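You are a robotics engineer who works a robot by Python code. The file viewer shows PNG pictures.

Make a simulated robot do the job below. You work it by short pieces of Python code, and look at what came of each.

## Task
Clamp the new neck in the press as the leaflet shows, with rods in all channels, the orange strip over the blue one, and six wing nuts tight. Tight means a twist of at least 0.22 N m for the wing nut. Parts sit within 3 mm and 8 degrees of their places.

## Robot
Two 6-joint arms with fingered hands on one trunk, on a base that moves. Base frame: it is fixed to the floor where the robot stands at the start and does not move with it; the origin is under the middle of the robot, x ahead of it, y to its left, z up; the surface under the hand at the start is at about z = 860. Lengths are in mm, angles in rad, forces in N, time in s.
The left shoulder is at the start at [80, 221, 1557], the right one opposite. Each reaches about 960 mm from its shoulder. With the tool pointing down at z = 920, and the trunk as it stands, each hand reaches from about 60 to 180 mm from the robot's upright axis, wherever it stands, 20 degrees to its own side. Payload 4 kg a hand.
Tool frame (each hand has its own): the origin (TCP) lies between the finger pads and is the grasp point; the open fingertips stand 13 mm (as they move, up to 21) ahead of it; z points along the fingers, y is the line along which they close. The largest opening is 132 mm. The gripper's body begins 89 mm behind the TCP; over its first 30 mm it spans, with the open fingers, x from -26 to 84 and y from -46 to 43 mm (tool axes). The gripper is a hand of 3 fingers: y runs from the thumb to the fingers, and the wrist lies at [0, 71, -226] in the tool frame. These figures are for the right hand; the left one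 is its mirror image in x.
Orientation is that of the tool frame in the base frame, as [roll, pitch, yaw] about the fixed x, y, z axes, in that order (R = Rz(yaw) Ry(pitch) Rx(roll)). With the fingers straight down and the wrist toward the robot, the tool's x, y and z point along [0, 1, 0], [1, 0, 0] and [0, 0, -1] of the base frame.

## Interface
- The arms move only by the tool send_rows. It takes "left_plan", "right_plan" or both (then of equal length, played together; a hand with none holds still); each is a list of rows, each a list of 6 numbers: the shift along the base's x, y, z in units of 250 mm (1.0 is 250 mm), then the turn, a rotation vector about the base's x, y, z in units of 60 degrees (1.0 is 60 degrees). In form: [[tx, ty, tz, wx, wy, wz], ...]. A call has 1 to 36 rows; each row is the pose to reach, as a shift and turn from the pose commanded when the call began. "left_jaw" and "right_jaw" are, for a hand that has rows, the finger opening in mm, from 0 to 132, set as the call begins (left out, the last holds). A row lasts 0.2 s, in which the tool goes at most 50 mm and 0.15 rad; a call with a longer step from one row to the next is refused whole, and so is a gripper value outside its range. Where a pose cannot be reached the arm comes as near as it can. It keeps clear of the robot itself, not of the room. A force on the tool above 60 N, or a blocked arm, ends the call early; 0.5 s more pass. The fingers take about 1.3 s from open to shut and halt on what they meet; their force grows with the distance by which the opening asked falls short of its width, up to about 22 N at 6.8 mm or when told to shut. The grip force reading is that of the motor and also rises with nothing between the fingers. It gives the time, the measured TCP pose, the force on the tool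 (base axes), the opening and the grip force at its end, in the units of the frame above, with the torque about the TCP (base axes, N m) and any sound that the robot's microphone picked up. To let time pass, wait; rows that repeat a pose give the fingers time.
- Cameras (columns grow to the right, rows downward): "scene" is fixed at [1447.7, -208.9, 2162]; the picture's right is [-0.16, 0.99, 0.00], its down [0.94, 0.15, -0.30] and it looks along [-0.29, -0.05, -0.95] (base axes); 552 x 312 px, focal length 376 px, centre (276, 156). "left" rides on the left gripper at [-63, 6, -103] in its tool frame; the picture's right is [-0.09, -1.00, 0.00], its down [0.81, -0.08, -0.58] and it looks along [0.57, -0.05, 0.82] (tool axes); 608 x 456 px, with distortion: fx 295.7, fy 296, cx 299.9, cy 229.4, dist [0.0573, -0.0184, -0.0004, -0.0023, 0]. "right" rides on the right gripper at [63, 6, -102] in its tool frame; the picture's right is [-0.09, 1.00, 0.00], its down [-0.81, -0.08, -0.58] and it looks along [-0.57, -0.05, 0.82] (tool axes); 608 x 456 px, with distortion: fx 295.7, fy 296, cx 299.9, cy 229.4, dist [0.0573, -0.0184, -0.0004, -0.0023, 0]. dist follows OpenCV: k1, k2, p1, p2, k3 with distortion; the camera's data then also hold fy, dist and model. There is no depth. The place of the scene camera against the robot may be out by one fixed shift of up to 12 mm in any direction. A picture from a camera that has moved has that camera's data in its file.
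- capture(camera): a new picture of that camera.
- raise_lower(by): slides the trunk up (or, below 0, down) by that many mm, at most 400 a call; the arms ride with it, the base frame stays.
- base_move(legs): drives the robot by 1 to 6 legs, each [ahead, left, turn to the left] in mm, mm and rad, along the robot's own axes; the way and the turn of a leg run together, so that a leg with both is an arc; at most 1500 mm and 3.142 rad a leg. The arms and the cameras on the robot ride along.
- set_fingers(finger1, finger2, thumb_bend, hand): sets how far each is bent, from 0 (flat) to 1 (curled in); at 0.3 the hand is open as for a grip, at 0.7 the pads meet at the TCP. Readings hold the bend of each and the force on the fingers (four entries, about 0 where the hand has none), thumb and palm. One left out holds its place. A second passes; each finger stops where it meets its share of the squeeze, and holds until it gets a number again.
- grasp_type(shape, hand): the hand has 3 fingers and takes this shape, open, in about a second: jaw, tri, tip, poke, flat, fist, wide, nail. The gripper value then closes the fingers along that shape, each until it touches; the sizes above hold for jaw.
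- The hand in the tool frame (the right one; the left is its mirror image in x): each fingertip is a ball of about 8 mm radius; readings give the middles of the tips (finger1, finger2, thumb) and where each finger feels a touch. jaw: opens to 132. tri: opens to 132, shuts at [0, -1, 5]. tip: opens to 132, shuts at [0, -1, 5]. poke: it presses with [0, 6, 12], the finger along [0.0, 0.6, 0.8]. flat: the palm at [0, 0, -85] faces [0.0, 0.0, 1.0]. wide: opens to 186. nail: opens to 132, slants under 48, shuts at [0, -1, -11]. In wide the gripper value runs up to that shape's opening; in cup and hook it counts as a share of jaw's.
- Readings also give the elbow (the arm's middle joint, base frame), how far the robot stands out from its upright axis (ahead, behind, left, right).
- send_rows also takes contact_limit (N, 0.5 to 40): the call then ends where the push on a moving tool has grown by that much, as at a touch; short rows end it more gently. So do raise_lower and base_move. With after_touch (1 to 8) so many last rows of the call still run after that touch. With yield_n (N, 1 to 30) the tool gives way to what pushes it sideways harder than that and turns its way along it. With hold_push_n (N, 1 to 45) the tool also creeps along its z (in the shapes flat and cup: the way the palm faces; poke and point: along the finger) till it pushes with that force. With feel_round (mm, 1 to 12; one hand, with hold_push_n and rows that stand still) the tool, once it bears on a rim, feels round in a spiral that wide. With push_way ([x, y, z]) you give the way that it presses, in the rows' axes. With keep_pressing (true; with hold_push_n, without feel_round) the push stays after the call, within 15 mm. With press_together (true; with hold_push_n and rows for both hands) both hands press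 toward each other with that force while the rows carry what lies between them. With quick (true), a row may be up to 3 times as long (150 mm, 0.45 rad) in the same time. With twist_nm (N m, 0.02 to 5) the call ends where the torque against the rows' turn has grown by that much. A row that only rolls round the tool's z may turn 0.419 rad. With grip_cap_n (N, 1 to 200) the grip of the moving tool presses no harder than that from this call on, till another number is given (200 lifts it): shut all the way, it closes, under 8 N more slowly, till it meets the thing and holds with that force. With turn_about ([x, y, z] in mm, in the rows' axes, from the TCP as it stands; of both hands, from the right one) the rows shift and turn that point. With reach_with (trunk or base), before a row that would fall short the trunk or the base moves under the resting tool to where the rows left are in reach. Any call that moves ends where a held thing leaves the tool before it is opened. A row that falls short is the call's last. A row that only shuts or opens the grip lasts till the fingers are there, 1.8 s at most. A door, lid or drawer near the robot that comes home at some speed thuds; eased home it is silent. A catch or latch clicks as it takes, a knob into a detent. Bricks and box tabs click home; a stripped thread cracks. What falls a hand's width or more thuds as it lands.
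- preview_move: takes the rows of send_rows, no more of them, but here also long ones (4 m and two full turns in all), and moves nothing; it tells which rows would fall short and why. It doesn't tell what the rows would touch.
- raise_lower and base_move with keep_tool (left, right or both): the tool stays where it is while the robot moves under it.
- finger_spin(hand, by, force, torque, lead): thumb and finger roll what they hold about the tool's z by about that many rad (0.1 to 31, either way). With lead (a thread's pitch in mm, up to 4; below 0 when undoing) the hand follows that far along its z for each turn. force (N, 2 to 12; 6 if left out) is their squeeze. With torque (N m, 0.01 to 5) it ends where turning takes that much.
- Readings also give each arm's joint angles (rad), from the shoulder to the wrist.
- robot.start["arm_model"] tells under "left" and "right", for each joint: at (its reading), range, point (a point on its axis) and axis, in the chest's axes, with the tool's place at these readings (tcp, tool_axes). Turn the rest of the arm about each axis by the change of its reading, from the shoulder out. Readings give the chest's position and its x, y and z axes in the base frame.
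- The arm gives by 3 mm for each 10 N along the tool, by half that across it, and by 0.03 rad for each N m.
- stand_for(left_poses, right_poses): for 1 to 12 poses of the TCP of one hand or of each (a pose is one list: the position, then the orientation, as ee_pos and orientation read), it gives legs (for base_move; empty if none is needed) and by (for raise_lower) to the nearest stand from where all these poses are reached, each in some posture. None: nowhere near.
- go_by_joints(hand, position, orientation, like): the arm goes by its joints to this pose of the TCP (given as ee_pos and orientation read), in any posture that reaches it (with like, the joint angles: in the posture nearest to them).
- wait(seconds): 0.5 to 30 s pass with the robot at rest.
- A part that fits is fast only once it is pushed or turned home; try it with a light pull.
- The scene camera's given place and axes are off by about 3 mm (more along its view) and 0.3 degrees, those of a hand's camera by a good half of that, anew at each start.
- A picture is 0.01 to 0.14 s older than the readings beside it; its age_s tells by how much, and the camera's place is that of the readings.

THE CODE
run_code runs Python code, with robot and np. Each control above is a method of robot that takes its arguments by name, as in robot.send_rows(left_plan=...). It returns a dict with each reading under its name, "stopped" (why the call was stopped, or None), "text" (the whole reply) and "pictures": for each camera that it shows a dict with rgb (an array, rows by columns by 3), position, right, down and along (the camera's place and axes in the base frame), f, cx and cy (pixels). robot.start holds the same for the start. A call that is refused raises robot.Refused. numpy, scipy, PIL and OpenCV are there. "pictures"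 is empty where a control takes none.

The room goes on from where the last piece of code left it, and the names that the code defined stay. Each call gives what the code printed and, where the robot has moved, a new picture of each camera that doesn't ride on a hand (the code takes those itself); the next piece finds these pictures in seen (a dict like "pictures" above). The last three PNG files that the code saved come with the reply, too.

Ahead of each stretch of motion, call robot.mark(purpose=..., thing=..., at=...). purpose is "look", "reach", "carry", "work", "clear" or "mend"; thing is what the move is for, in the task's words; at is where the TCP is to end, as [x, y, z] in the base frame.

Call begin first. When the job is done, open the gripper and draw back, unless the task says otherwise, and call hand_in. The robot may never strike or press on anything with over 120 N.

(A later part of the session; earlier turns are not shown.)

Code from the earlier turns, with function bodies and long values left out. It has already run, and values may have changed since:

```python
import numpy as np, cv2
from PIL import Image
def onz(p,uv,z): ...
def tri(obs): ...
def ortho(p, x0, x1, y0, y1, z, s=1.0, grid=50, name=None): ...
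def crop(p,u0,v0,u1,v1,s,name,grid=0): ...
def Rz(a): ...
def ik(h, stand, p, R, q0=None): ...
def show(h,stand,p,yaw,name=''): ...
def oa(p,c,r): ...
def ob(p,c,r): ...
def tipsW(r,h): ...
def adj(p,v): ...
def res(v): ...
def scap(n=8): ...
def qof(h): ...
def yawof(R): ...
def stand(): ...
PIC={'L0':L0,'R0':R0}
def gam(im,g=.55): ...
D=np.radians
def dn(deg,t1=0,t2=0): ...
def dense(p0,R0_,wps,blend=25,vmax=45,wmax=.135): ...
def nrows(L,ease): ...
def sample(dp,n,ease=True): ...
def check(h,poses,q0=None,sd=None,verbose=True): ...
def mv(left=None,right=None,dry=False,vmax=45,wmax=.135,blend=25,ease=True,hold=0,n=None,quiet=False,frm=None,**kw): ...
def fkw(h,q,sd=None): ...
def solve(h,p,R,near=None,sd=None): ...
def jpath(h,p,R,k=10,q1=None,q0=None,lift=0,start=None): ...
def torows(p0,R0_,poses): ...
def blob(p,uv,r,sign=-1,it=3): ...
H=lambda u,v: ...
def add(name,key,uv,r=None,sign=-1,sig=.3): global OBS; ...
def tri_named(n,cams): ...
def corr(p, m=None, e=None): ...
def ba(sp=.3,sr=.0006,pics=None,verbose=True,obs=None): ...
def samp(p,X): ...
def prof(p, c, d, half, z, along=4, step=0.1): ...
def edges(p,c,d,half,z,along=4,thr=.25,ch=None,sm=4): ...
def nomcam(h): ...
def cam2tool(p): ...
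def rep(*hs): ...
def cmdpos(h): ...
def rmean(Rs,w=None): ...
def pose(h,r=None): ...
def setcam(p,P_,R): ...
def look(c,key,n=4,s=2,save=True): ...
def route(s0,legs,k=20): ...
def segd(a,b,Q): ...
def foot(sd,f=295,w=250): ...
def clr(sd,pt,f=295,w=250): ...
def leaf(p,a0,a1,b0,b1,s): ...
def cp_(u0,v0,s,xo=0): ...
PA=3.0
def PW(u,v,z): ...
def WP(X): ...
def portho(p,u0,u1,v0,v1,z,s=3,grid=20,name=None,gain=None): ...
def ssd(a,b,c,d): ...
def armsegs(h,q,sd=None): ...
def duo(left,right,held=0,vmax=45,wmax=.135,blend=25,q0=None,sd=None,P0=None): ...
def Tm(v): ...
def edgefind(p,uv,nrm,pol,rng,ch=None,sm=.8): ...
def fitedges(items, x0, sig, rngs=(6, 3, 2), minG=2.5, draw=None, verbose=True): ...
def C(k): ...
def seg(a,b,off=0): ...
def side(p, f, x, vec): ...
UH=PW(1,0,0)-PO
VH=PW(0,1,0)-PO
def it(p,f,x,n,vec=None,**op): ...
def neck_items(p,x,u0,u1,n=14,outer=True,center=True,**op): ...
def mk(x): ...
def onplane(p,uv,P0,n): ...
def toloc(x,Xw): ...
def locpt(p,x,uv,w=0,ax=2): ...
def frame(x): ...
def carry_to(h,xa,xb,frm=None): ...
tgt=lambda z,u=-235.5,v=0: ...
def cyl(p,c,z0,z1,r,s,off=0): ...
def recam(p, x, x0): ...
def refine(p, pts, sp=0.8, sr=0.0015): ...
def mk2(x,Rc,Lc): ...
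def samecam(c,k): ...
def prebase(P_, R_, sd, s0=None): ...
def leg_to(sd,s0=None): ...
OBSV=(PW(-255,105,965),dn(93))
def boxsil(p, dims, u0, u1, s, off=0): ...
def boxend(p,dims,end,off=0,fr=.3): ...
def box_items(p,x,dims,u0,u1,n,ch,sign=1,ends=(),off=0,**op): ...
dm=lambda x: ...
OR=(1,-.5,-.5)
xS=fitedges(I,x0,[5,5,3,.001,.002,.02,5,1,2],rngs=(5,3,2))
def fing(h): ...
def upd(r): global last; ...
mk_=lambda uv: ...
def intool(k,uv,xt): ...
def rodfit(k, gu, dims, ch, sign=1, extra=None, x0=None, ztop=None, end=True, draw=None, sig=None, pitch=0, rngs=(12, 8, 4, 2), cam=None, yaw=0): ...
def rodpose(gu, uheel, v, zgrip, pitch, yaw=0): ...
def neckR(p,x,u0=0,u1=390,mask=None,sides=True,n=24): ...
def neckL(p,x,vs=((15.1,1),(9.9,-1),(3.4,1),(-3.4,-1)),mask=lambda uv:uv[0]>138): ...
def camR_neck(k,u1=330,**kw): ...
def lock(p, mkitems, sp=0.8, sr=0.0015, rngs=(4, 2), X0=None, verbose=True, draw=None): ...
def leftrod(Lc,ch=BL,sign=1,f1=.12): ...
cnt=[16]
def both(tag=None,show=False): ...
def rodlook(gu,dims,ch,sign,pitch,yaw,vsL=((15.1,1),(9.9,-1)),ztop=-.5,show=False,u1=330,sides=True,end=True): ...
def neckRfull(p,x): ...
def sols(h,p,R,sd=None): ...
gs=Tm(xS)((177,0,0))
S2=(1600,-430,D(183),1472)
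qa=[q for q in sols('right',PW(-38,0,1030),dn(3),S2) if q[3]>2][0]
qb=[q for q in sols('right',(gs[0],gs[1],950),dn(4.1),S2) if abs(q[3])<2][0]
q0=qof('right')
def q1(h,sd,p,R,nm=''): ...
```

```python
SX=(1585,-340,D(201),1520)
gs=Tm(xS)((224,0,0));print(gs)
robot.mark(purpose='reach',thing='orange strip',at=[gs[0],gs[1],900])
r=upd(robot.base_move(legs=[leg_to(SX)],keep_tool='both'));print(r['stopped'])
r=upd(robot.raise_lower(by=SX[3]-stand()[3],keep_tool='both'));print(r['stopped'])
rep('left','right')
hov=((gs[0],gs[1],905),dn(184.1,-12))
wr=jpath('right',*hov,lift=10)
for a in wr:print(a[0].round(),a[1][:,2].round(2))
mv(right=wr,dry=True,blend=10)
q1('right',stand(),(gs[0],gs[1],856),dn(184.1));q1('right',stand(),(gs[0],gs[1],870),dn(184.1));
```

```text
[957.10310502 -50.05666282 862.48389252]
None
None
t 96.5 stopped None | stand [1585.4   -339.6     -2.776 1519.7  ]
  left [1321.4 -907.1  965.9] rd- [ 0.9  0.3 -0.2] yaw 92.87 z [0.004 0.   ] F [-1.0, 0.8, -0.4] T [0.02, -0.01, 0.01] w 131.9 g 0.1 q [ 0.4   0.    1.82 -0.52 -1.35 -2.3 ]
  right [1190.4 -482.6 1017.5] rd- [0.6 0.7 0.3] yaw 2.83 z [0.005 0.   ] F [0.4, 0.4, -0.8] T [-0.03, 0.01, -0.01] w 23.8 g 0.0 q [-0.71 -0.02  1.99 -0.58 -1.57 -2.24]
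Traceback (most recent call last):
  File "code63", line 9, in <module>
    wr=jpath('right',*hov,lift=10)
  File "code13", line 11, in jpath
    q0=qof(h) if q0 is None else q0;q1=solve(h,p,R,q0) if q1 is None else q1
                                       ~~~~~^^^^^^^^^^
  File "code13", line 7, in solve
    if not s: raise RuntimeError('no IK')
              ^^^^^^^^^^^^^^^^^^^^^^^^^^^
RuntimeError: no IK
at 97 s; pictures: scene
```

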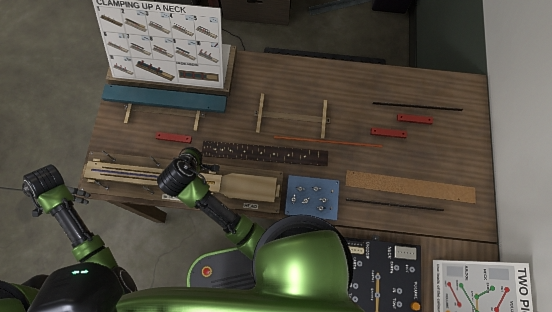

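```python
def mintilt(h,p,yaw,marg=.07,sd=None,q0=None):
    for t in range(0,45,2):
        s=[o for o in ik(h,sd or stand(),p,dn(yaw,-t),q0) if abs(o['q'][3])<2 and o['ep']<1 and o['er']<.005]
        if s and max(o['marg'] for o in s)>marg:return t,s[0]['q'].round(2)
qs=np.array([.5,.6,.6,-.2,-1.8,-.2])
for z in(852,856,865,875,890,905,930,960):print(z,mintilt('right',(gs[0],gs[1],z),184.1,q0=qs))
```

```text
852 (0, array([ 0.56,  0.63,  0.57, -0.18, -1.87, -0.26]))
856 (0, array([ 0.56,  0.61,  0.61, -0.18, -1.9 , -0.26]))
865 (8, array([ 0.57,  0.44,  0.95, -0.16, -1.93, -0.3 ]))
875 (12, array([ 0.58,  0.37,  1.09, -0.14, -1.93, -0.31]))
890 (18, array([ 0.6 ,  0.29,  1.26, -0.12, -1.92, -0.32]))
905 (22, array([ 0.61,  0.24,  1.37, -0.1 , -1.91, -0.33]))
930 (26, array([ 0.62,  0.19,  1.5 , -0.08, -1.93, -0.35]))
960 (32, array([ 0.64,  0.14,  1.65, -0.05, -1.92, -0.36]))
at 97 s; pictures: none, as the robot has not moved
```

```python
robot.mark(purpose='reach',thing='orange strip',at=[gs[0],gs[1],880])
upd(robot.grasp_type(shape='nail',hand='right'))
h1=((gs[0],gs[1],915),dn(184.1,-25));h2=((gs[0],gs[1],878),dn(184.1,-13))
wr=jpath('right',*h1,lift=10)+[h2]
print([ (a[0].round().tolist()) for a in wr])
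mv(right=wr,blend=10,right_jaw=17,grip_cap_n=200);fing('right')
look('right','R21');
```

```text
Traceback (most recent call last):
  File "code65", line 6, in <module>
    print([ (a[0].round().tolist()) for a in wr])
             ^^^^^^^^^^
AttributeError: 'tuple' object has no attribute 'round'. Did you mean: 'count'?
at 97 s; pictures: scene
```

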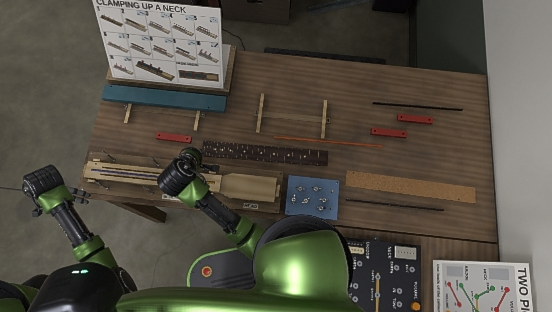

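```python
print([np.round(a[0]).tolist() for a in wr])
assert min(a[0][2] for a in wr[:4])>985
mv(right=wr,blend=10,right_jaw=17,grip_cap_n=200);fing('right')
look('right','R21');
```

```text
[[1158.0, -471.0, 1007.0], [1123.0, -453.0, 998.0], [1086.0, -429.0, 990.0], [1049.0, -397.0, 982.0], [1013.0, -356.0, 973.0], [983.0, -307.0, 964.0], [960.0, -249.0, 953.0], [947.0, -185.0, 941.0], [945.0, -118.0, 928.0], [957.0, -50.0, 915.0], [957.0, -50.0, 878.0]]
Traceback (most recent call last):
  File "code66", line 3, in <module>
    assert min(a[0][2] for a in wr[:4])>985
           ^^^^^^^^^^^^^^^^^^^^^^^^^^^^^^^^
AssertionError
at 97 s; pictures: none, as the robot has not moved
```

```python
mv(right=wr,blend=10,right_jaw=17,grip_cap_n=200);fing('right')
look('right','R21');
```

```text
plan right n 27 minmarg 0.07 maxdq 0.14 elbowz 1144 err 0.0 q end [ 0.59  0.36  1.12 -0.14 -1.93 -0.31] elbow [1268. -125. 1182.]
  >> ["right joints allow a turn about the tool's z of: [3.316, -2.618]"]
t 104.1 stopped None | stand [1583.7   -338.      -2.776 1519.3  ]
  right [957.1 -49.7 878.6] rd- [-0.1 -0.1 -0.4] yaw -175.76 z [-0.225 -0.012] F [-0.6, 0.2, 0.2] T [-0.01, 0.0, -0.04] w 17.5 g 0.0 q [ 0.58  0.35  1.14 -0.14 -1.94 -0.31]
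  tips [[11.9, 16.9, -11.6], [-12.8, 17.3, -11.2], [-0.1, -16.9, -12.0]] ff [0.0, 0.0, 0.1, 0.0, 0.0, 0.0] touch None
at 104 s; pictures: scene, R21.png
```

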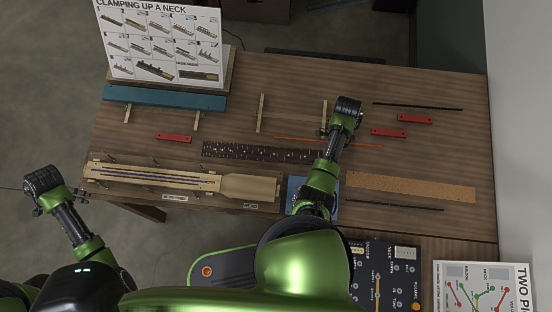

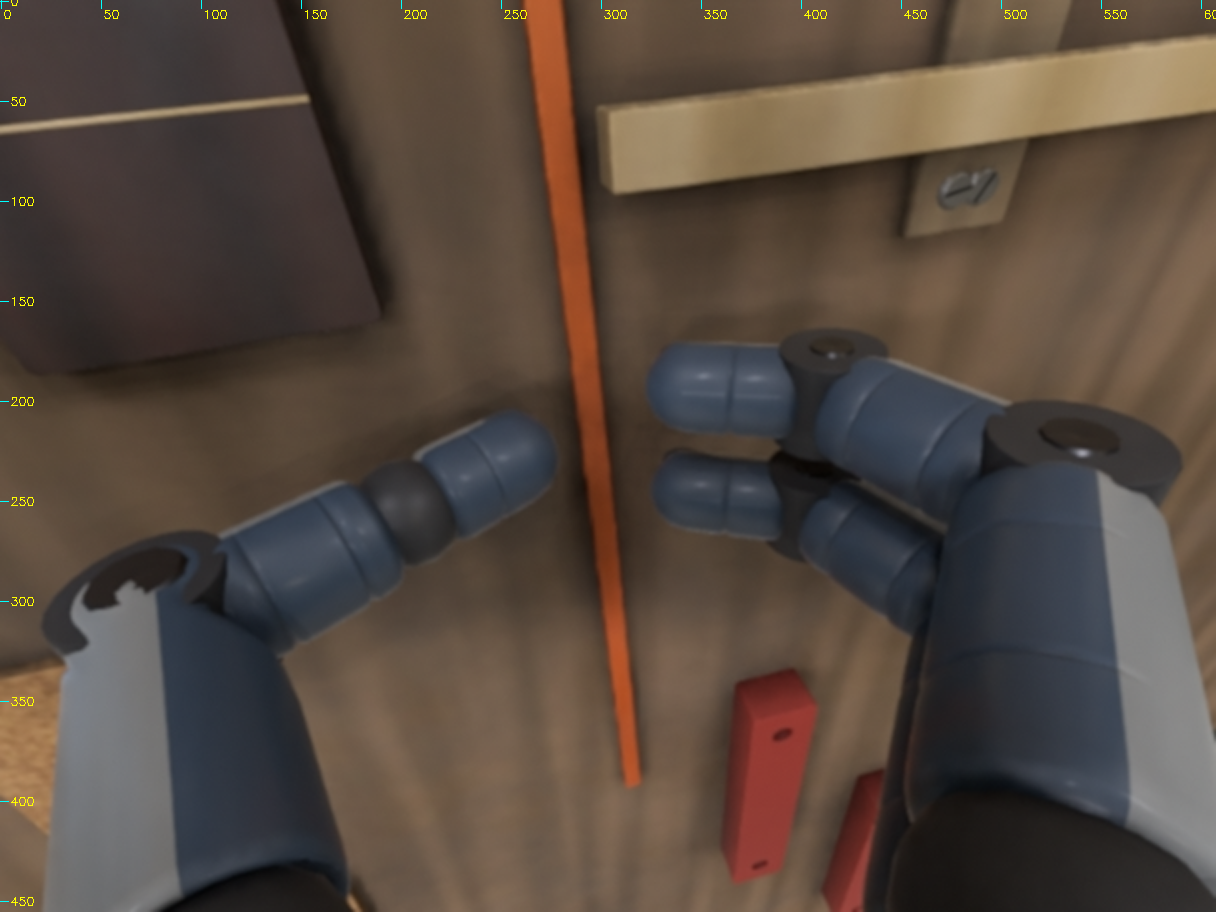

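```python
R21=C('R21');x0=xS.copy();x0[2]=864;x0[8]=4
I=box_items(R21,x0,dm,.40,.99,30,OR,ends=(1,))
x1=fitedges(I,x0,[2,3,1,.001,.002,.01,.01,.3,.01],rngs=(5,3,2));g=Tm(x1)((224,0,0));print(g,PA-np.degrees(x1[5]))
yaw=180+PA-np.degrees(x1[5])
robot.mark(purpose='reach',thing='orange strip',at=[g[0],g[1],857])
mv(right=[((g[0],g[1],868),dn(yaw,-5)),((g[0],g[1],862),dn(yaw))],vmax=8,wmax=.08,blend=3)
p,R=pose('right')
mv(right=[(p+[0,0,-10],R)],n=5,contact_limit=3);fing('right')
look('right','R22');
```

```text
fit [ 396.6823 -208.1302  863.7249   -0.        0.0001   -0.0188  399.954     5.5786    4.    ] | res [(0, 30, 0.0), (1, 30, -0.0), (2, 3, 0.0)]
[956.46629449 -50.32101201 863.7378418 ] 4.0775904295157765
  plan right n 5 minmarg 0.05 maxdq 0.13 elbowz 1185 err 0.0 q end [ 0.56  0.59  0.67 -0.18 -1.94 -0.27] elbow [1194. -115. 1228.]
  >> ["right joints allow a turn about the tool's z of: [3.316, -2.618]"]
t 105.8 stopped None | stand [1582.5   -338.5     -2.776 1520.3  ]
  right [956.4 -50.5 861.4] rd- [-0.5  0.1  0.6] yaw -175.78 z [-0.002 -0.001] F [0.2, -0.3, 0.1] T [-0.01, 0.03, -0.02] w 17.5 g 0.1 q [ 0.56  0.59  0.66 -0.18 -1.93 -0.27]
  plan right n 5 minmarg 0.08 maxdq 0.02 elbowz 1229 err 0.0 q end [ 0.56  0.61  0.59 -0.18 -1.88 -0.26] elbow [1187. -114. 1235.]
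  >> ["right joints allow a turn about the tool's z of: [3.316, -2.618]", "stopped in row 4 (right hand): the force on the tool changed by as much as was asked; the commanded pose now lies on the row's line, as far along as the tool got"]
t 107.1 stopped stopped in row 4 (right hand): the force on the tool changed by as much as was asked; the commanded pose now lies on the row's line, as far along as the tool got | stand [1582.5   -338.6     -2.776 1520.3  ]
  right [955.1 -50.3 858. ] rd- [-0.3  0.4  1.5] yaw -175.85 z [-0.001 -0.002] F [-0.3, -0.2, 2.3] T [0.0, -0.01, -0.02] w 17.4 g 0.0 q [ 0.56  0.61  0.63 -0.18 -1.91 -0.26]
  tips [[11.9, 16.9, -11.6], [-12.8, 17.3, -11.2], [-0.1, -16.9, -12.0]] ff [0.0, 0.0, 0.0, 0.0, 1.9, 0.0] touch [None, None, [-1.4, -16.1, -2.8]]
at 107 s; pictures: scene, R22.png
```

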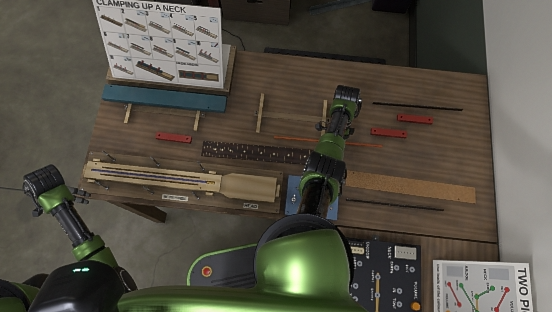

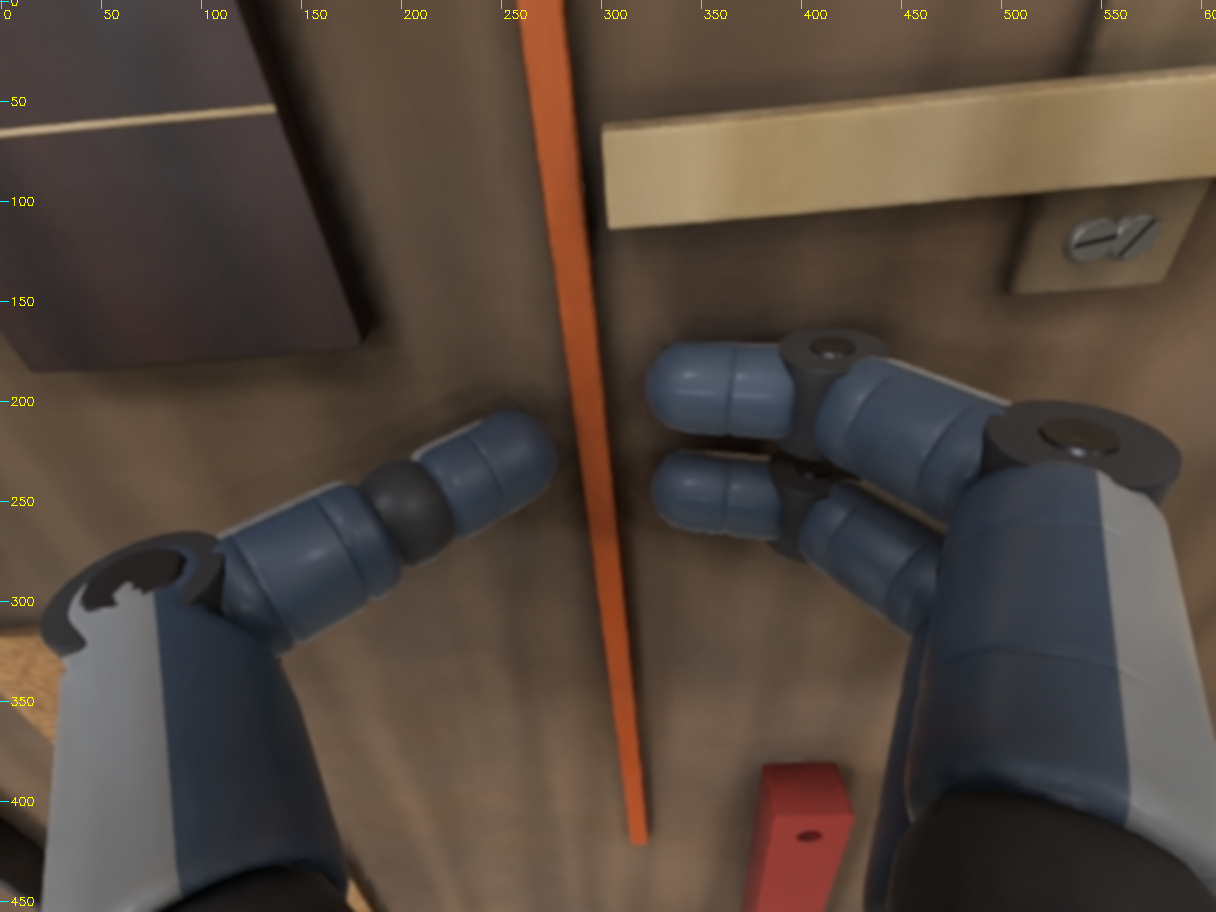

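```python
p,R=pose('right')
mv(right=[(p,R)],n=1,hold=3,right_jaw=0,grip_cap_n=5,hold_push_n=3);fing('right')
look('right','R23')
```

```text
plan right n 4 minmarg 0.10 maxdq 0.00 elbowz 1233 err 0.0 q end [ 0.56  0.6   0.63 -0.18 -1.91 -0.27] elbow [1189. -114. 1233.]
  >> ["right joints allow a turn about the tool's z of: [3.316, -2.618]"]
t 108.9 stopped None | stand [1582.6   -338.6     -2.776 1520.3  ]
  right [954.7 -50.7 858.2] rd- [-0.4 -0.8  0.4] yaw -175.88 z [-0.002 -0.001] F [-0.1, -0.3, 3.3] T [-0.03, -0.02, -0.02] w 0.0 g 4.3 q [ 0.56  0.61  0.63 -0.18 -1.91 -0.26]
  tips [[12.1, 7.3, -11.4], [-12.2, 7.7, -11.0], [0.5, -6.6, -12.5]] ff [1.3, 1.3, 0.0, 0.0, 3.3, 0.1] touch [[10.9, 2.3, -4.8], [-12.3, 2.2, -4.8], [0.5, -3.4, -3.8]]
at 109 s; pictures: scene, R23.png
```

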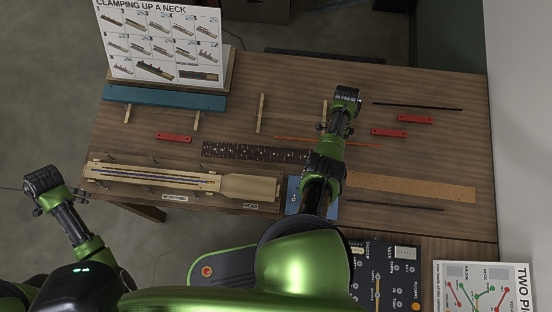

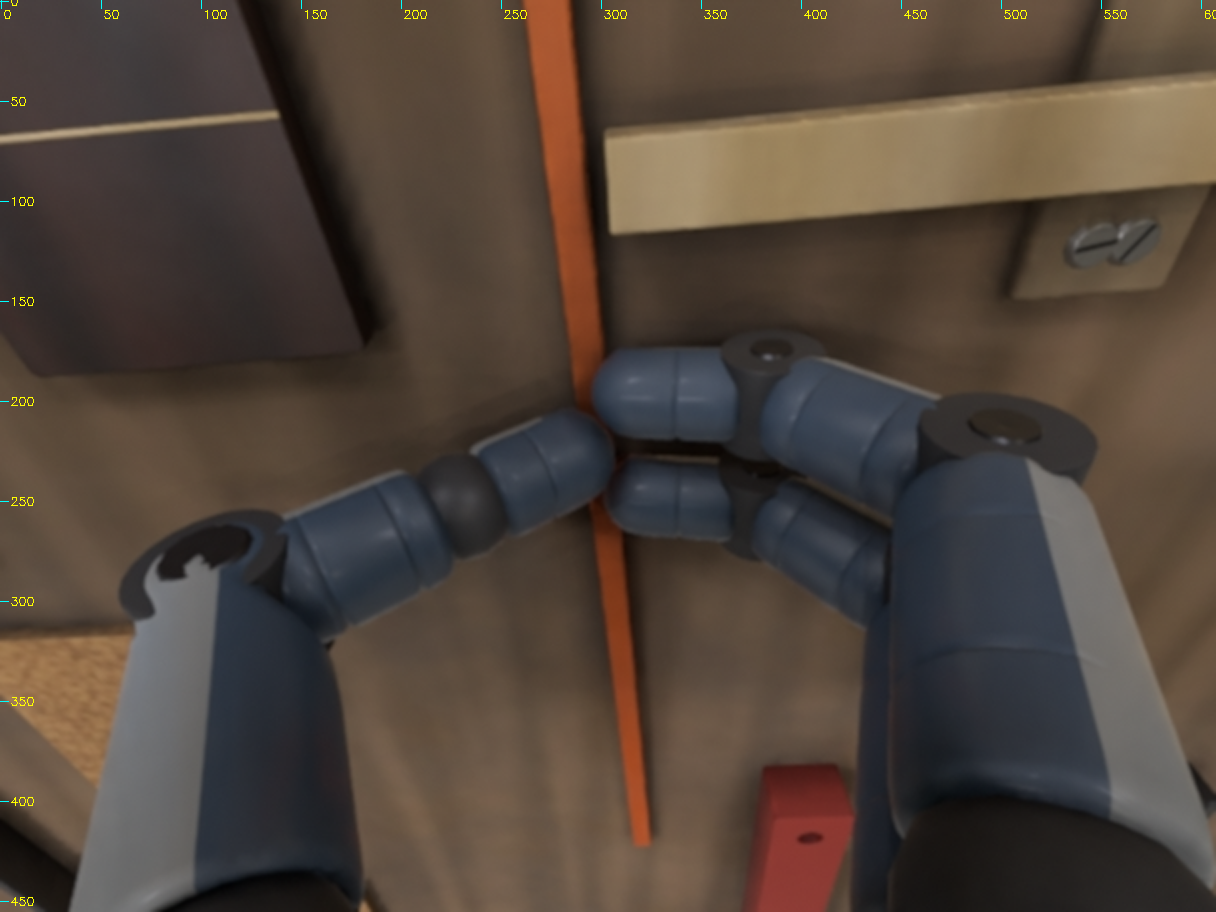

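```python
p,R=pose('right');yw=np.degrees(yawof(R))
robot.mark(purpose='carry',thing='orange strip',at=(p+[3,0,28]).tolist())
mv(right=[(p+[0,0,7],dn(yw,-2)),(p+[3,0,28],dn(yw,-15))],vmax=7,wmax=.06,blend=3);fing('right')
look('right','R24');
```

```text
plan right n 7 minmarg 0.04 maxdq 0.13 elbowz 1176 err 0.0 q end [ 0.59  0.32  1.21 -0.13 -1.94 -0.32] elbow [1279. -127. 1176.]
  >> ["right joints allow a turn about the tool's z of: [3.316, -2.618]"]
t 110.8 stopped None | stand [1582.9   -338.5     -2.776 1520.3  ]
  right [958.2 -50.1 884.9] rd- [-0.1  0.7 -0.3] yaw -175.84 z [-0.256 -0.017] F [-0.7, 0.3, -0.8] T [0.01, 0.03, 0.0] w 0.0 g 4.7 q [ 0.59  0.32  1.2  -0.13 -1.94 -0.32]
  tips [[12.1, 7.3, -11.4], [-12.2, 7.7, -11.0], [0.5, -6.6, -12.5]] ff [0.9, 1.0, 0.0, 0.1, 1.8, 0.1] touch [[11.0, 1.8, -4.2], [-12.3, 1.9, -3.5], [0.5, -4.5, -4.2]]
at 111 s; pictures: scene, R24.png
```

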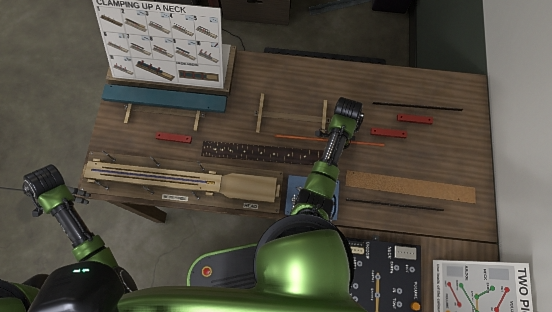

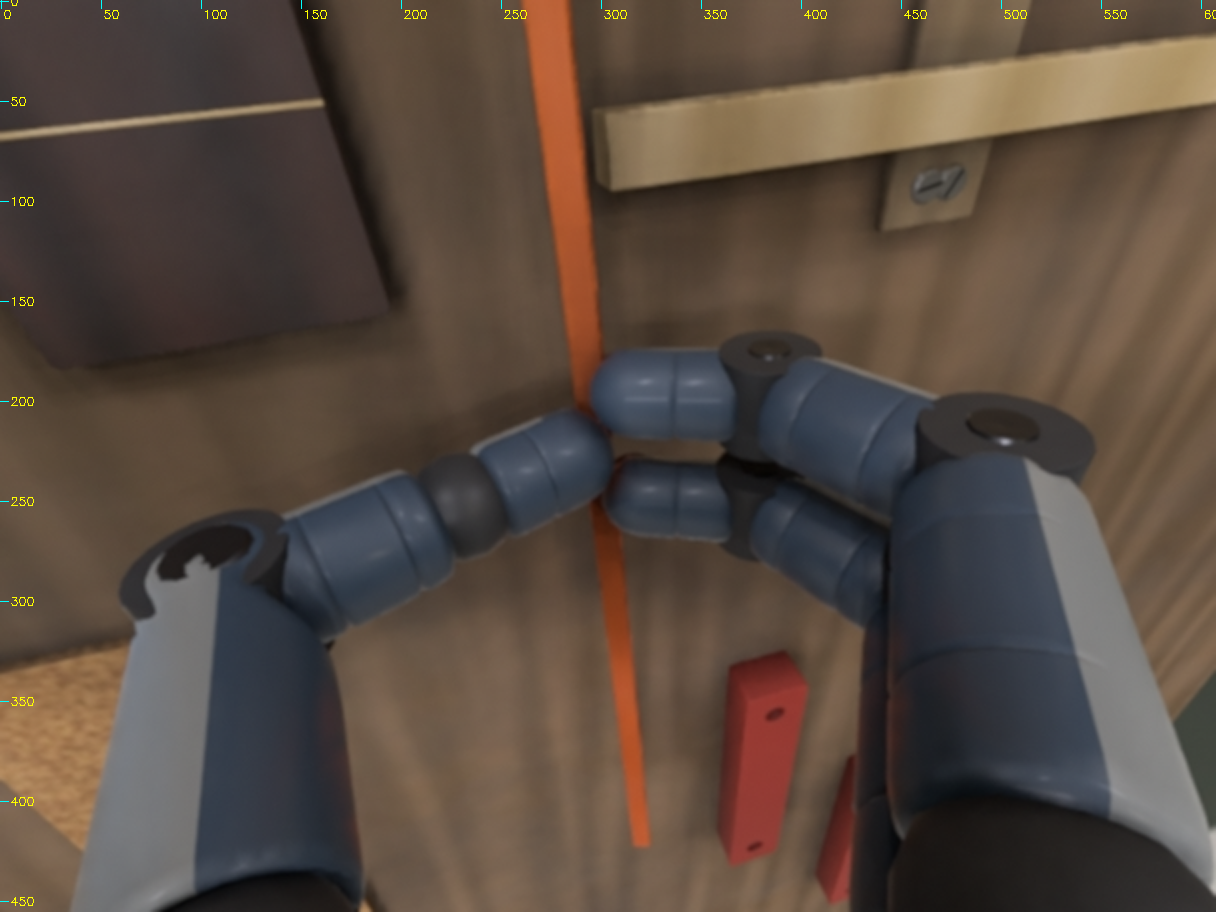

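```python
def transfer(h,pts,yaws,t_end=0,k=24,marg=.1,start=None,q0=None,sd=None):
    # pts: way points; yaws: yaw at each (deg); the lean about tool x is chosen for the wrist's margin
    p0,R0_=start or pose(h);P_=np.array([p0]+[np.array(a,float) for a in pts]);y0=np.degrees(np.arctan2(-R0_[0,0],R0_[1,0]))
    y0+=360*np.round((yaws[0]-y0)/360);Y=np.r_[y0,yaws]
    L=np.r_[0,np.cumsum(np.maximum(np.linalg.norm(np.diff(P_,axis=0),axis=1)/45,np.abs(np.diff(Y))/7.5))]
    u=np.linspace(0,L[-1],k+1);PP=np.stack([np.interp(u,L,P_[:,i]) for i in range(3)],1);YY=np.interp(u,L,Y)
    t0=np.degrees(np.arcsin(R0_[2,1]));q=qof(h) if q0 is None else q0;T=[t0];sd=sd or stand()
    for p,y in zip(PP[1:],YY[1:]):
        for t in range(0,60,2):
            o=ik(h,sd,p,dn(y,-t),q)[0]
            if o['ep']<1 and o['er']<.005 and o['q'][4]>-2.007+marg:break
        q=o['q'];T.append(t)
    T=np.array(T,float);Ts=T.copy()
    for _ in range(6):Ts[1:-1]=np.maximum(T[1:-1],(Ts[:-2]+Ts[2:]+Ts[1:-1])/3)
    print('  lean',Ts.round())
    return [(p,dn(y,-t)) for p,y,t in zip(PP[1:],YY[1:],Ts[1:])]
gu=176;uh=-215.6+.6
wr=transfer('right',[(965,-70,950),(1010,-230,1010),(1110,-480,1025),PW(uh+gu+3,0,1020)],[190,235,305,363])+[(PW(uh+gu+3,0,922),dn(3,0,0))]
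duo(None,wr,held=225)
robot.mark(purpose='carry',thing='orange strip',at=wr[-1][0].tolist())
mv(right=wr,blend=14,vmax=42,wmax=.13);fing('right')
x,xf=rodlook(gu,(400,5.6,3.2),OR,1,0,0,ztop=-5.5,show=True)
```

```text
lean [15. 28. 32. 34. 36. 38. 40. 42. 43. 44. 45. 45. 46. 46. 46. 46. 46. 44. 36. 23. 12.  5.  2.  0.  0.]
  arms clearance (24, 28, 'fore', 'wr')
  plan right n 32 minmarg 0.07 maxdq 0.19 elbowz 1144 err 0.0 q end [-0.92  0.5   0.99 -0.68 -1.3  -1.79] elbow [1369. -366. 1210.]
  >> ["right joints allow a turn about the tool's z of: [0.873, -0.873]"]
t 118.2 stopped None | stand [1585.2   -340.3     -2.776 1520.   ]
  right [1204.4 -696.5  922.2] rd- [-1.  -0.1 -0.2] yaw 2.76 z [-0.     0.002] F [0.4, 0.2, -0.6] T [-0.02, 0.02, -0.01] w 0.0 g 4.6 q [-0.92  0.51  1.   -0.68 -1.3  -1.79]
  tips [[12.1, 7.3, -11.4], [-12.2, 7.7, -11.0], [0.4, -6.1, -13.6]] ff [1.3, 1.3, 0.1, 0.0, 2.6, 0.0] touch [[10.8, 2.3, -3.8], [-14.2, 1.9, -4.3], [-1.0, -3.9, -3.0]]
  fit [-37.1923   0.1892 928.3196   0.      -0.0046   0.0063   5.6239] | res [(0, 29, -0.0), (1, 29, 0.0), (2, 3, -0.1), (3, 12, -0.1), (4, 12, -0.0), (5, 3, 0.0)]
  heel [-213.2   -0.9  929.1] grip [-37.2   0.2 928.3] head [186.8   1.6 927.3] pitch -0.0046 yaw 0.0063
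at 118 s; pictures: scene, R21.png, L21.png
```

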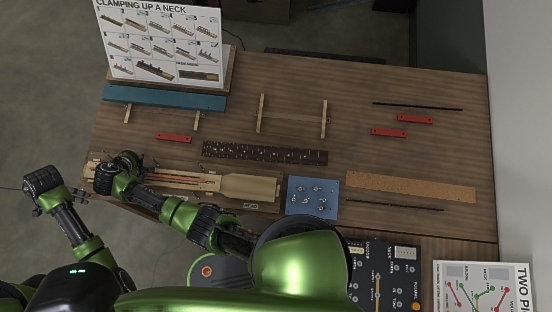

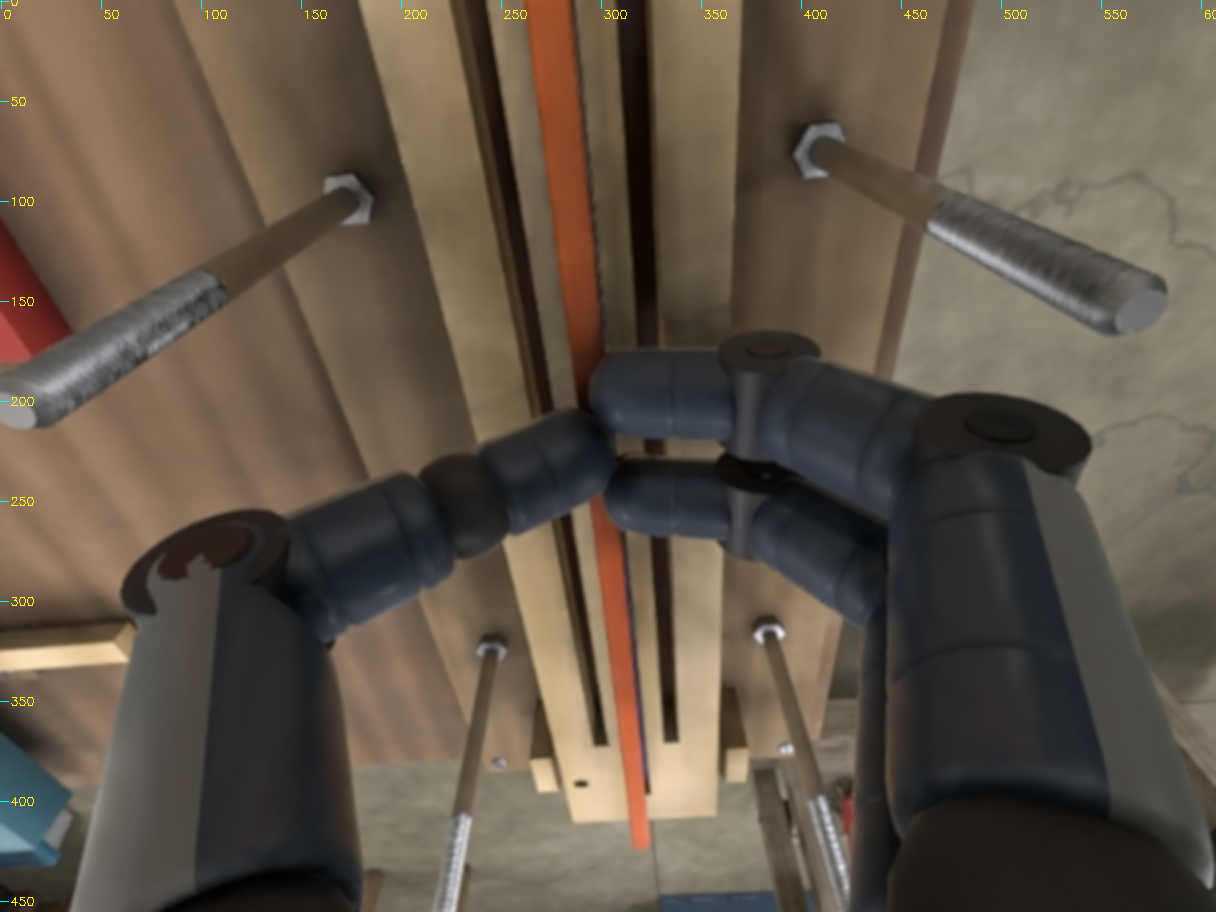

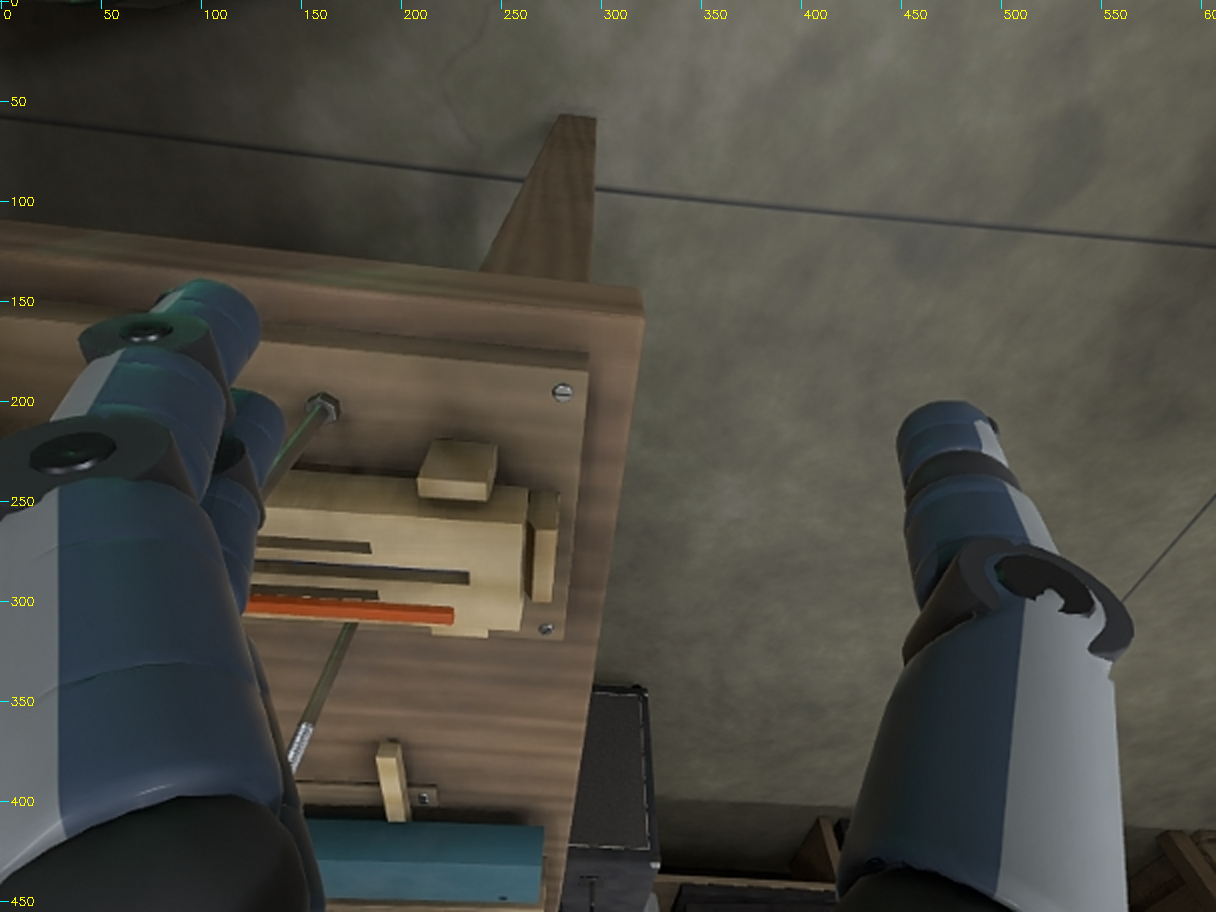

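```python
w=carry_to('right',xf,rodpose(gu,-214,0,918.6,.022))
robot.mark(purpose='carry',thing='orange strip',at=w[0].tolist())
mv(right=[w],n=3,quiet=True)
x,xf=rodlook(gu,(400,5.6,3.2),OR,1,0,0,ztop=-5.5)
```

```text
>> ["right joints allow a turn about the tool's z of: [0.698, -0.873]"]
  fit [-36.5992   0.1003 918.7049   0.0001   0.0262  -0.0027   5.6095] | res [(0, 29, 0.0), (1, 29, -0.0), (2, 3, -0.0), (3, 12, -0.3), (4, 12, 0.2), (5, 3, -0.0)]
  heel [-212.5    0.6  914.1] grip [-36.6   0.1 918.7] head [187.3  -0.5 924.6] pitch 0.0262 yaw -0.0027
at 119 s; pictures: scene
```

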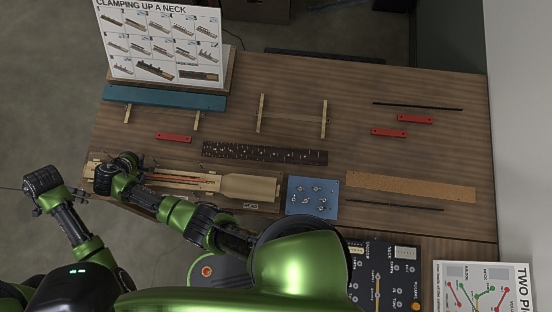

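```python
p,R=pose('right')
mv(right=[(p-VH*.25-UH*1.5+[0,0,-5],R)],n=3)
x,xf=rodlook(gu,(400,5.6,3.2),OR,1,0,0,ztop=-5.5);fing('right')
def pair(name='b.png'):
    a=crop(PIC['L%d'%cnt[0]],130,232,290,322,6,None,10);b=crop(PIC['R%d'%cnt[0]],200,0,400,456,2,None,20)
    Image.fromarray(np.hstack([np.pad(a,((0,912-540),(0,0),(0,0))),b])).save(name)
pair()
```

```text
plan right n 3 minmarg 0.73 maxdq 0.01 elbowz 1217 err 0.0 q end [-0.92  0.54  0.89 -0.7  -1.27 -1.76] elbow [1368. -380. 1218.]
  >> ["right joints allow a turn about the tool's z of: [0.524, -0.873]"]
t 120.1 stopped None | stand [1585.2   -340.3     -2.776 1520.   ]
  right [1204.1 -697.   907.2] rd- [0.3 0.1 0.3] yaw 3.35 z [-0.003  0.032] F [0.5, 0.3, 0.0] T [0.02, -0.03, 0.0] w 0.0 g 4.9 q [-0.92  0.55  0.89 -0.7  -1.27 -1.76]
  fit [-37.9625   0.5018 919.8954   0.0001   0.0583   0.0014   5.1641] | res [(0, 29, 0.1), (1, 30, -0.0), (2, 3, -0.0), (3, 12, -1.8), (4, 12, 1.1), (5, 3, -0.0)]
  heel [-213.7    0.3  909.6] grip [-38.    0.5 919.9] head [185.7   0.8 933. ] pitch 0.0583 yaw 0.0014
  tips [[12.1, 7.3, -11.4], [-12.2, 7.7, -11.0], [0.4, -6.1, -13.6]] ff [1.2, 1.6, 0.0, 0.0, 2.7, 0.1] touch [[11.1, 2.3, -4.0], [-12.7, 2.0, -3.8], [-2.7, -4.0, -2.8]]
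at 120 s; pictures: scene, b.png
```

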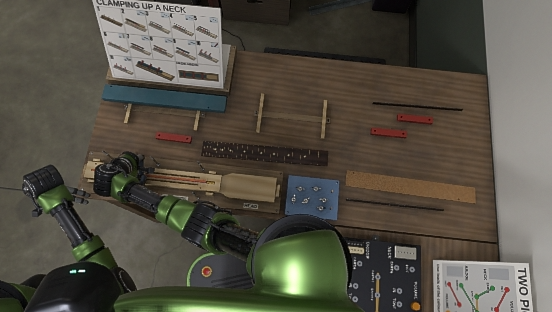

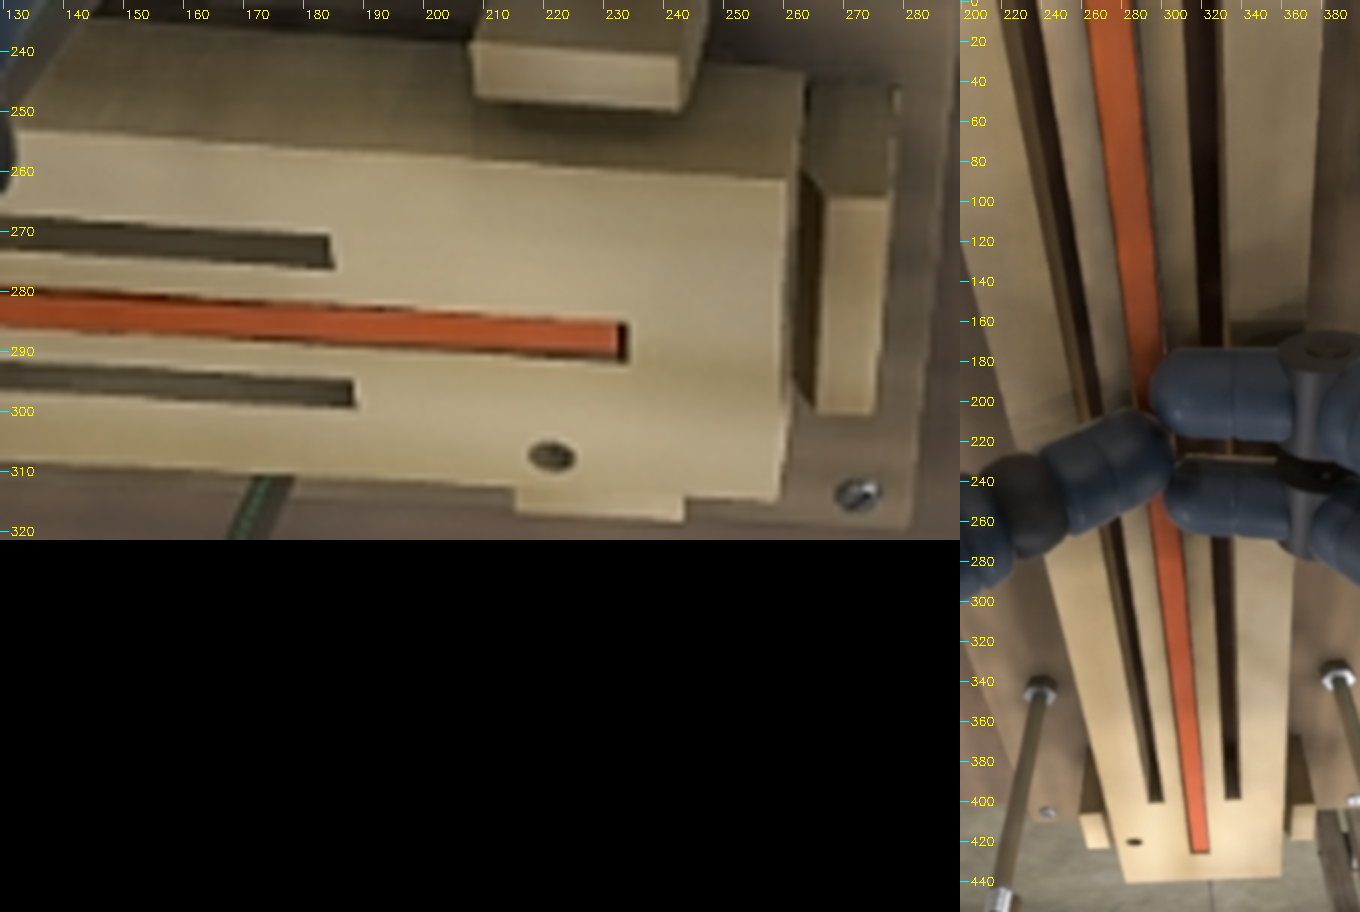

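```python
p,R=pose('right')
robot.mark(purpose='clear',thing='orange strip',at=PW(175,0,1020).tolist())
mv(right=[(p,R)],n=1,right_jaw=13,quiet=True)
p,R=pose('right')
mv(right=[(p+[0,0,85],dn(3)),(PW(175,0,1020),dn(3))],right_jaw=16,blend=12)
kr,kl=both(show=True)
```

```text
>> ["right joints allow a turn about the tool's z of: [0.524, -0.873]"]
  plan right n 9 minmarg 0.43 maxdq 0.18 elbowz 1144 err 0.0 q end [-0.72 -0.02  2.   -0.58 -1.57 -2.24] elbow [1417. -190. 1144.]
  >> ["right joints allow a turn about the tool's z of: [0.698, -0.698]"]
t 123.6 stopped None | stand [1583.9   -339.1     -2.776 1519.7  ]
  right [1191.8 -484.3 1020.8] rd- [-0.   0.9  0.5] yaw 2.92 z [ 0.002 -0.001] F [0.7, -0.1, 0.1] T [-0.03, 0.01, 0.02] w 16.2 g 0.2 q [-0.72 -0.01  2.   -0.58 -1.57 -2.23]
at 124 s; pictures: scene, R24.png, L24.png
```

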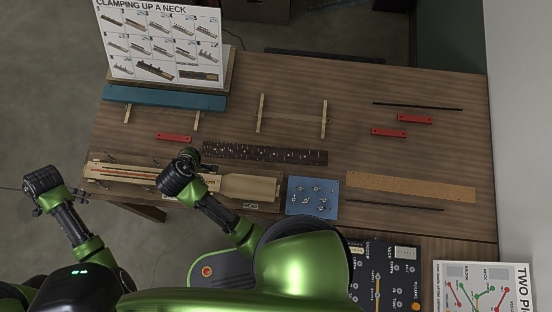

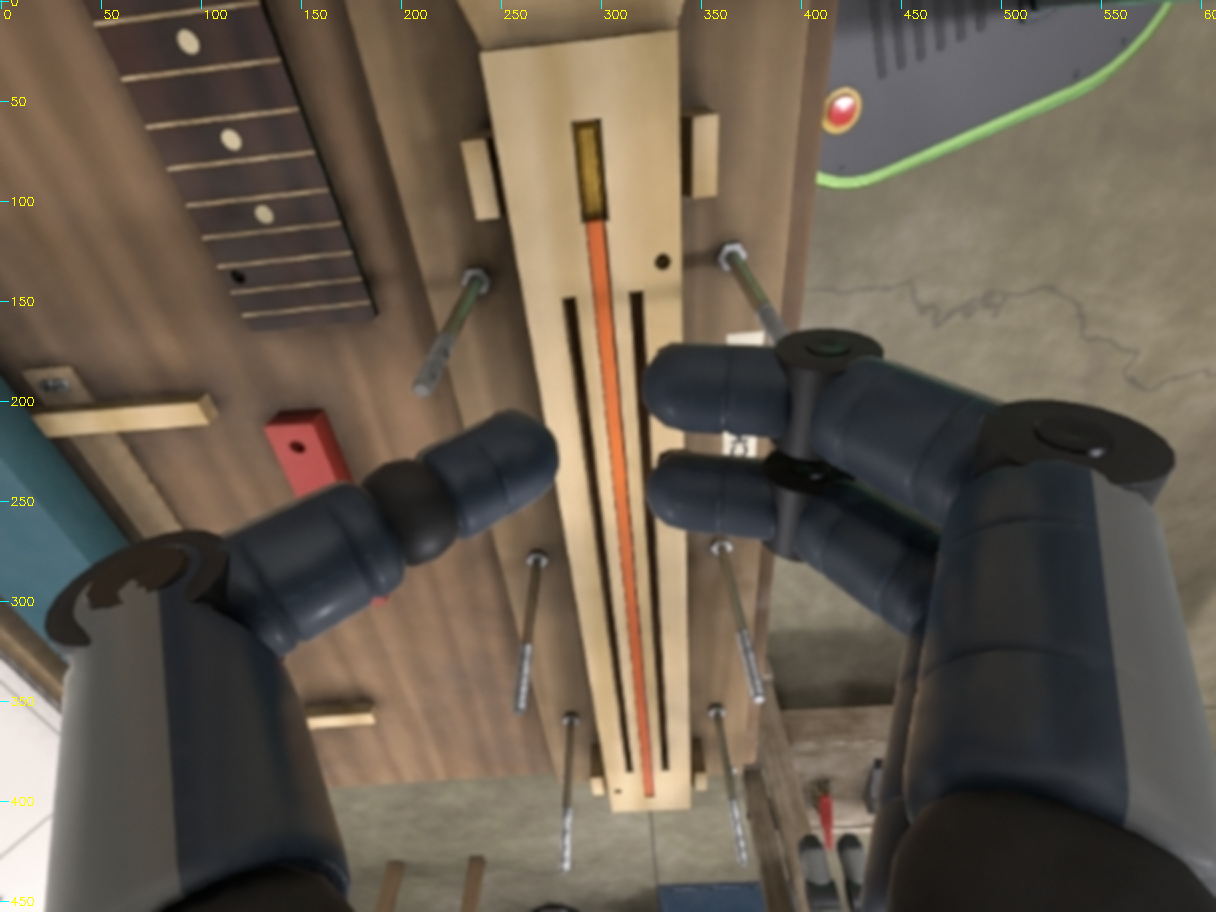

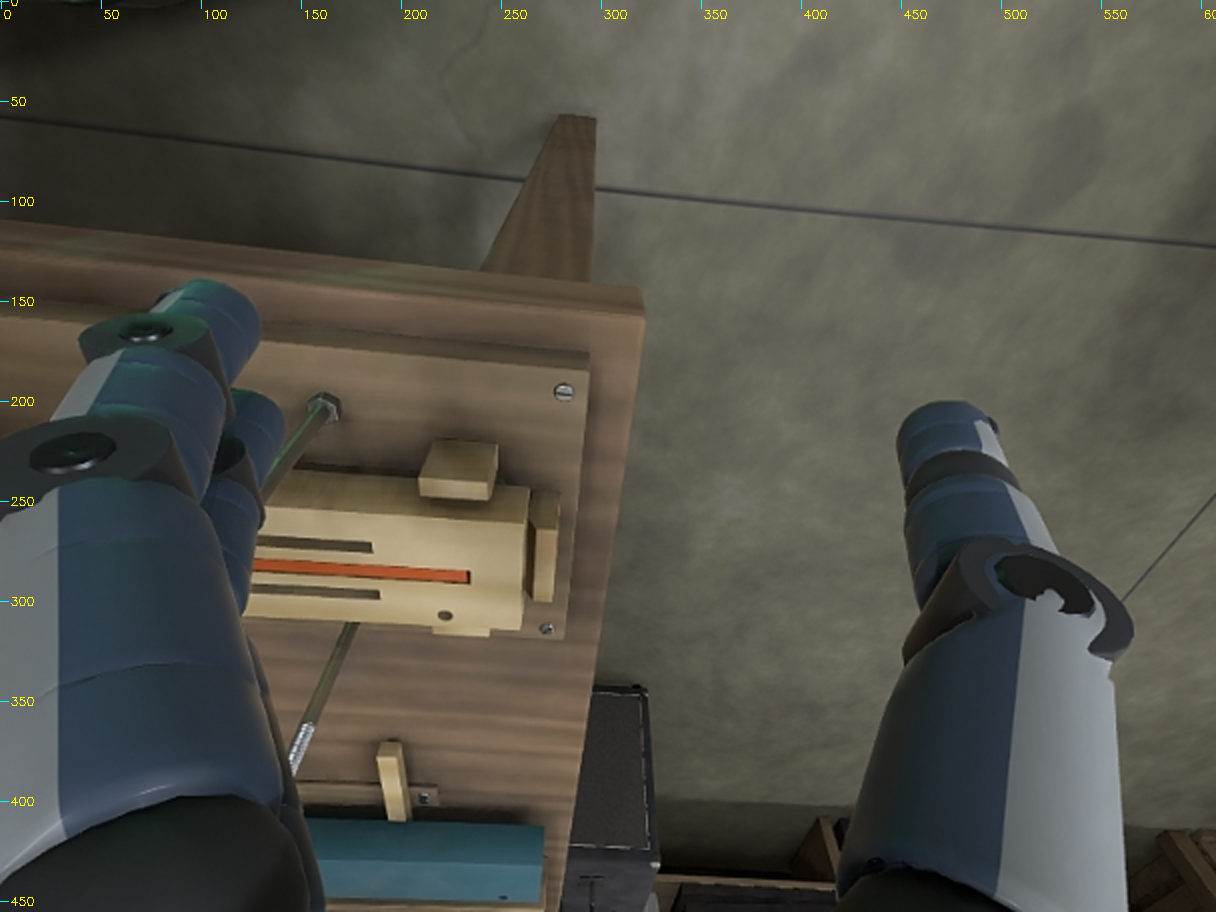

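```python
a=crop(PIC['R24'],270,90,350,210,7,None,10);b=gam(crop(PIC['L24'],120,250,250,310,7,None,10),.7)
Image.fromarray(np.hstack([a,np.pad(b,((0,420),(0,0),(0,0)))])).save('a.png')
a=gam(crop(PIC['L1'],320,115,365,165,10,None,10),.5);b=gam(crop(PIC['R4'],160,280,205,330,10,None,10),.5);c=gam(crop(PIC['L2'],395,30,440,80,10,None,10),.5);d=gam(crop(PIC['L2'],95,10,140,60,10,None,10),.5)
Image.fromarray(np.hstack([a,b,c,d])).save('b.png')
print('B +y end',tri([(C('L1'),H(681,309)),(C('L0'),H(461,271))]),'B -y end',onz(C('L2'),H(598,413),869))
print('A -y end',tri([(C('R2'),H(414,428)),(C('L2'),H(230,98))]),'A +y end',tri([(C('R2'),H(557,823)),(C('L0'),H(830,517))]))
```

```text
B +y end (array([1149.36546494,  353.32353945,  864.80789838]), [array([-0. ,  0.1]), array([ 0., -0.])]) B -y end [1165.28783343   16.69325738  869.        ]
A -y end (array([779.54602323,  78.52738941, 869.66715666]), [array([-1.6, -0.9]), array([-0.6, -1.1])]) A +y end (array([750.5428433 , 414.08705033, 870.59935994]), [array([ 0.3, -0. ]), array([-0.3, -0.1])])
at 124 s; pictures: a.png, b.png
```

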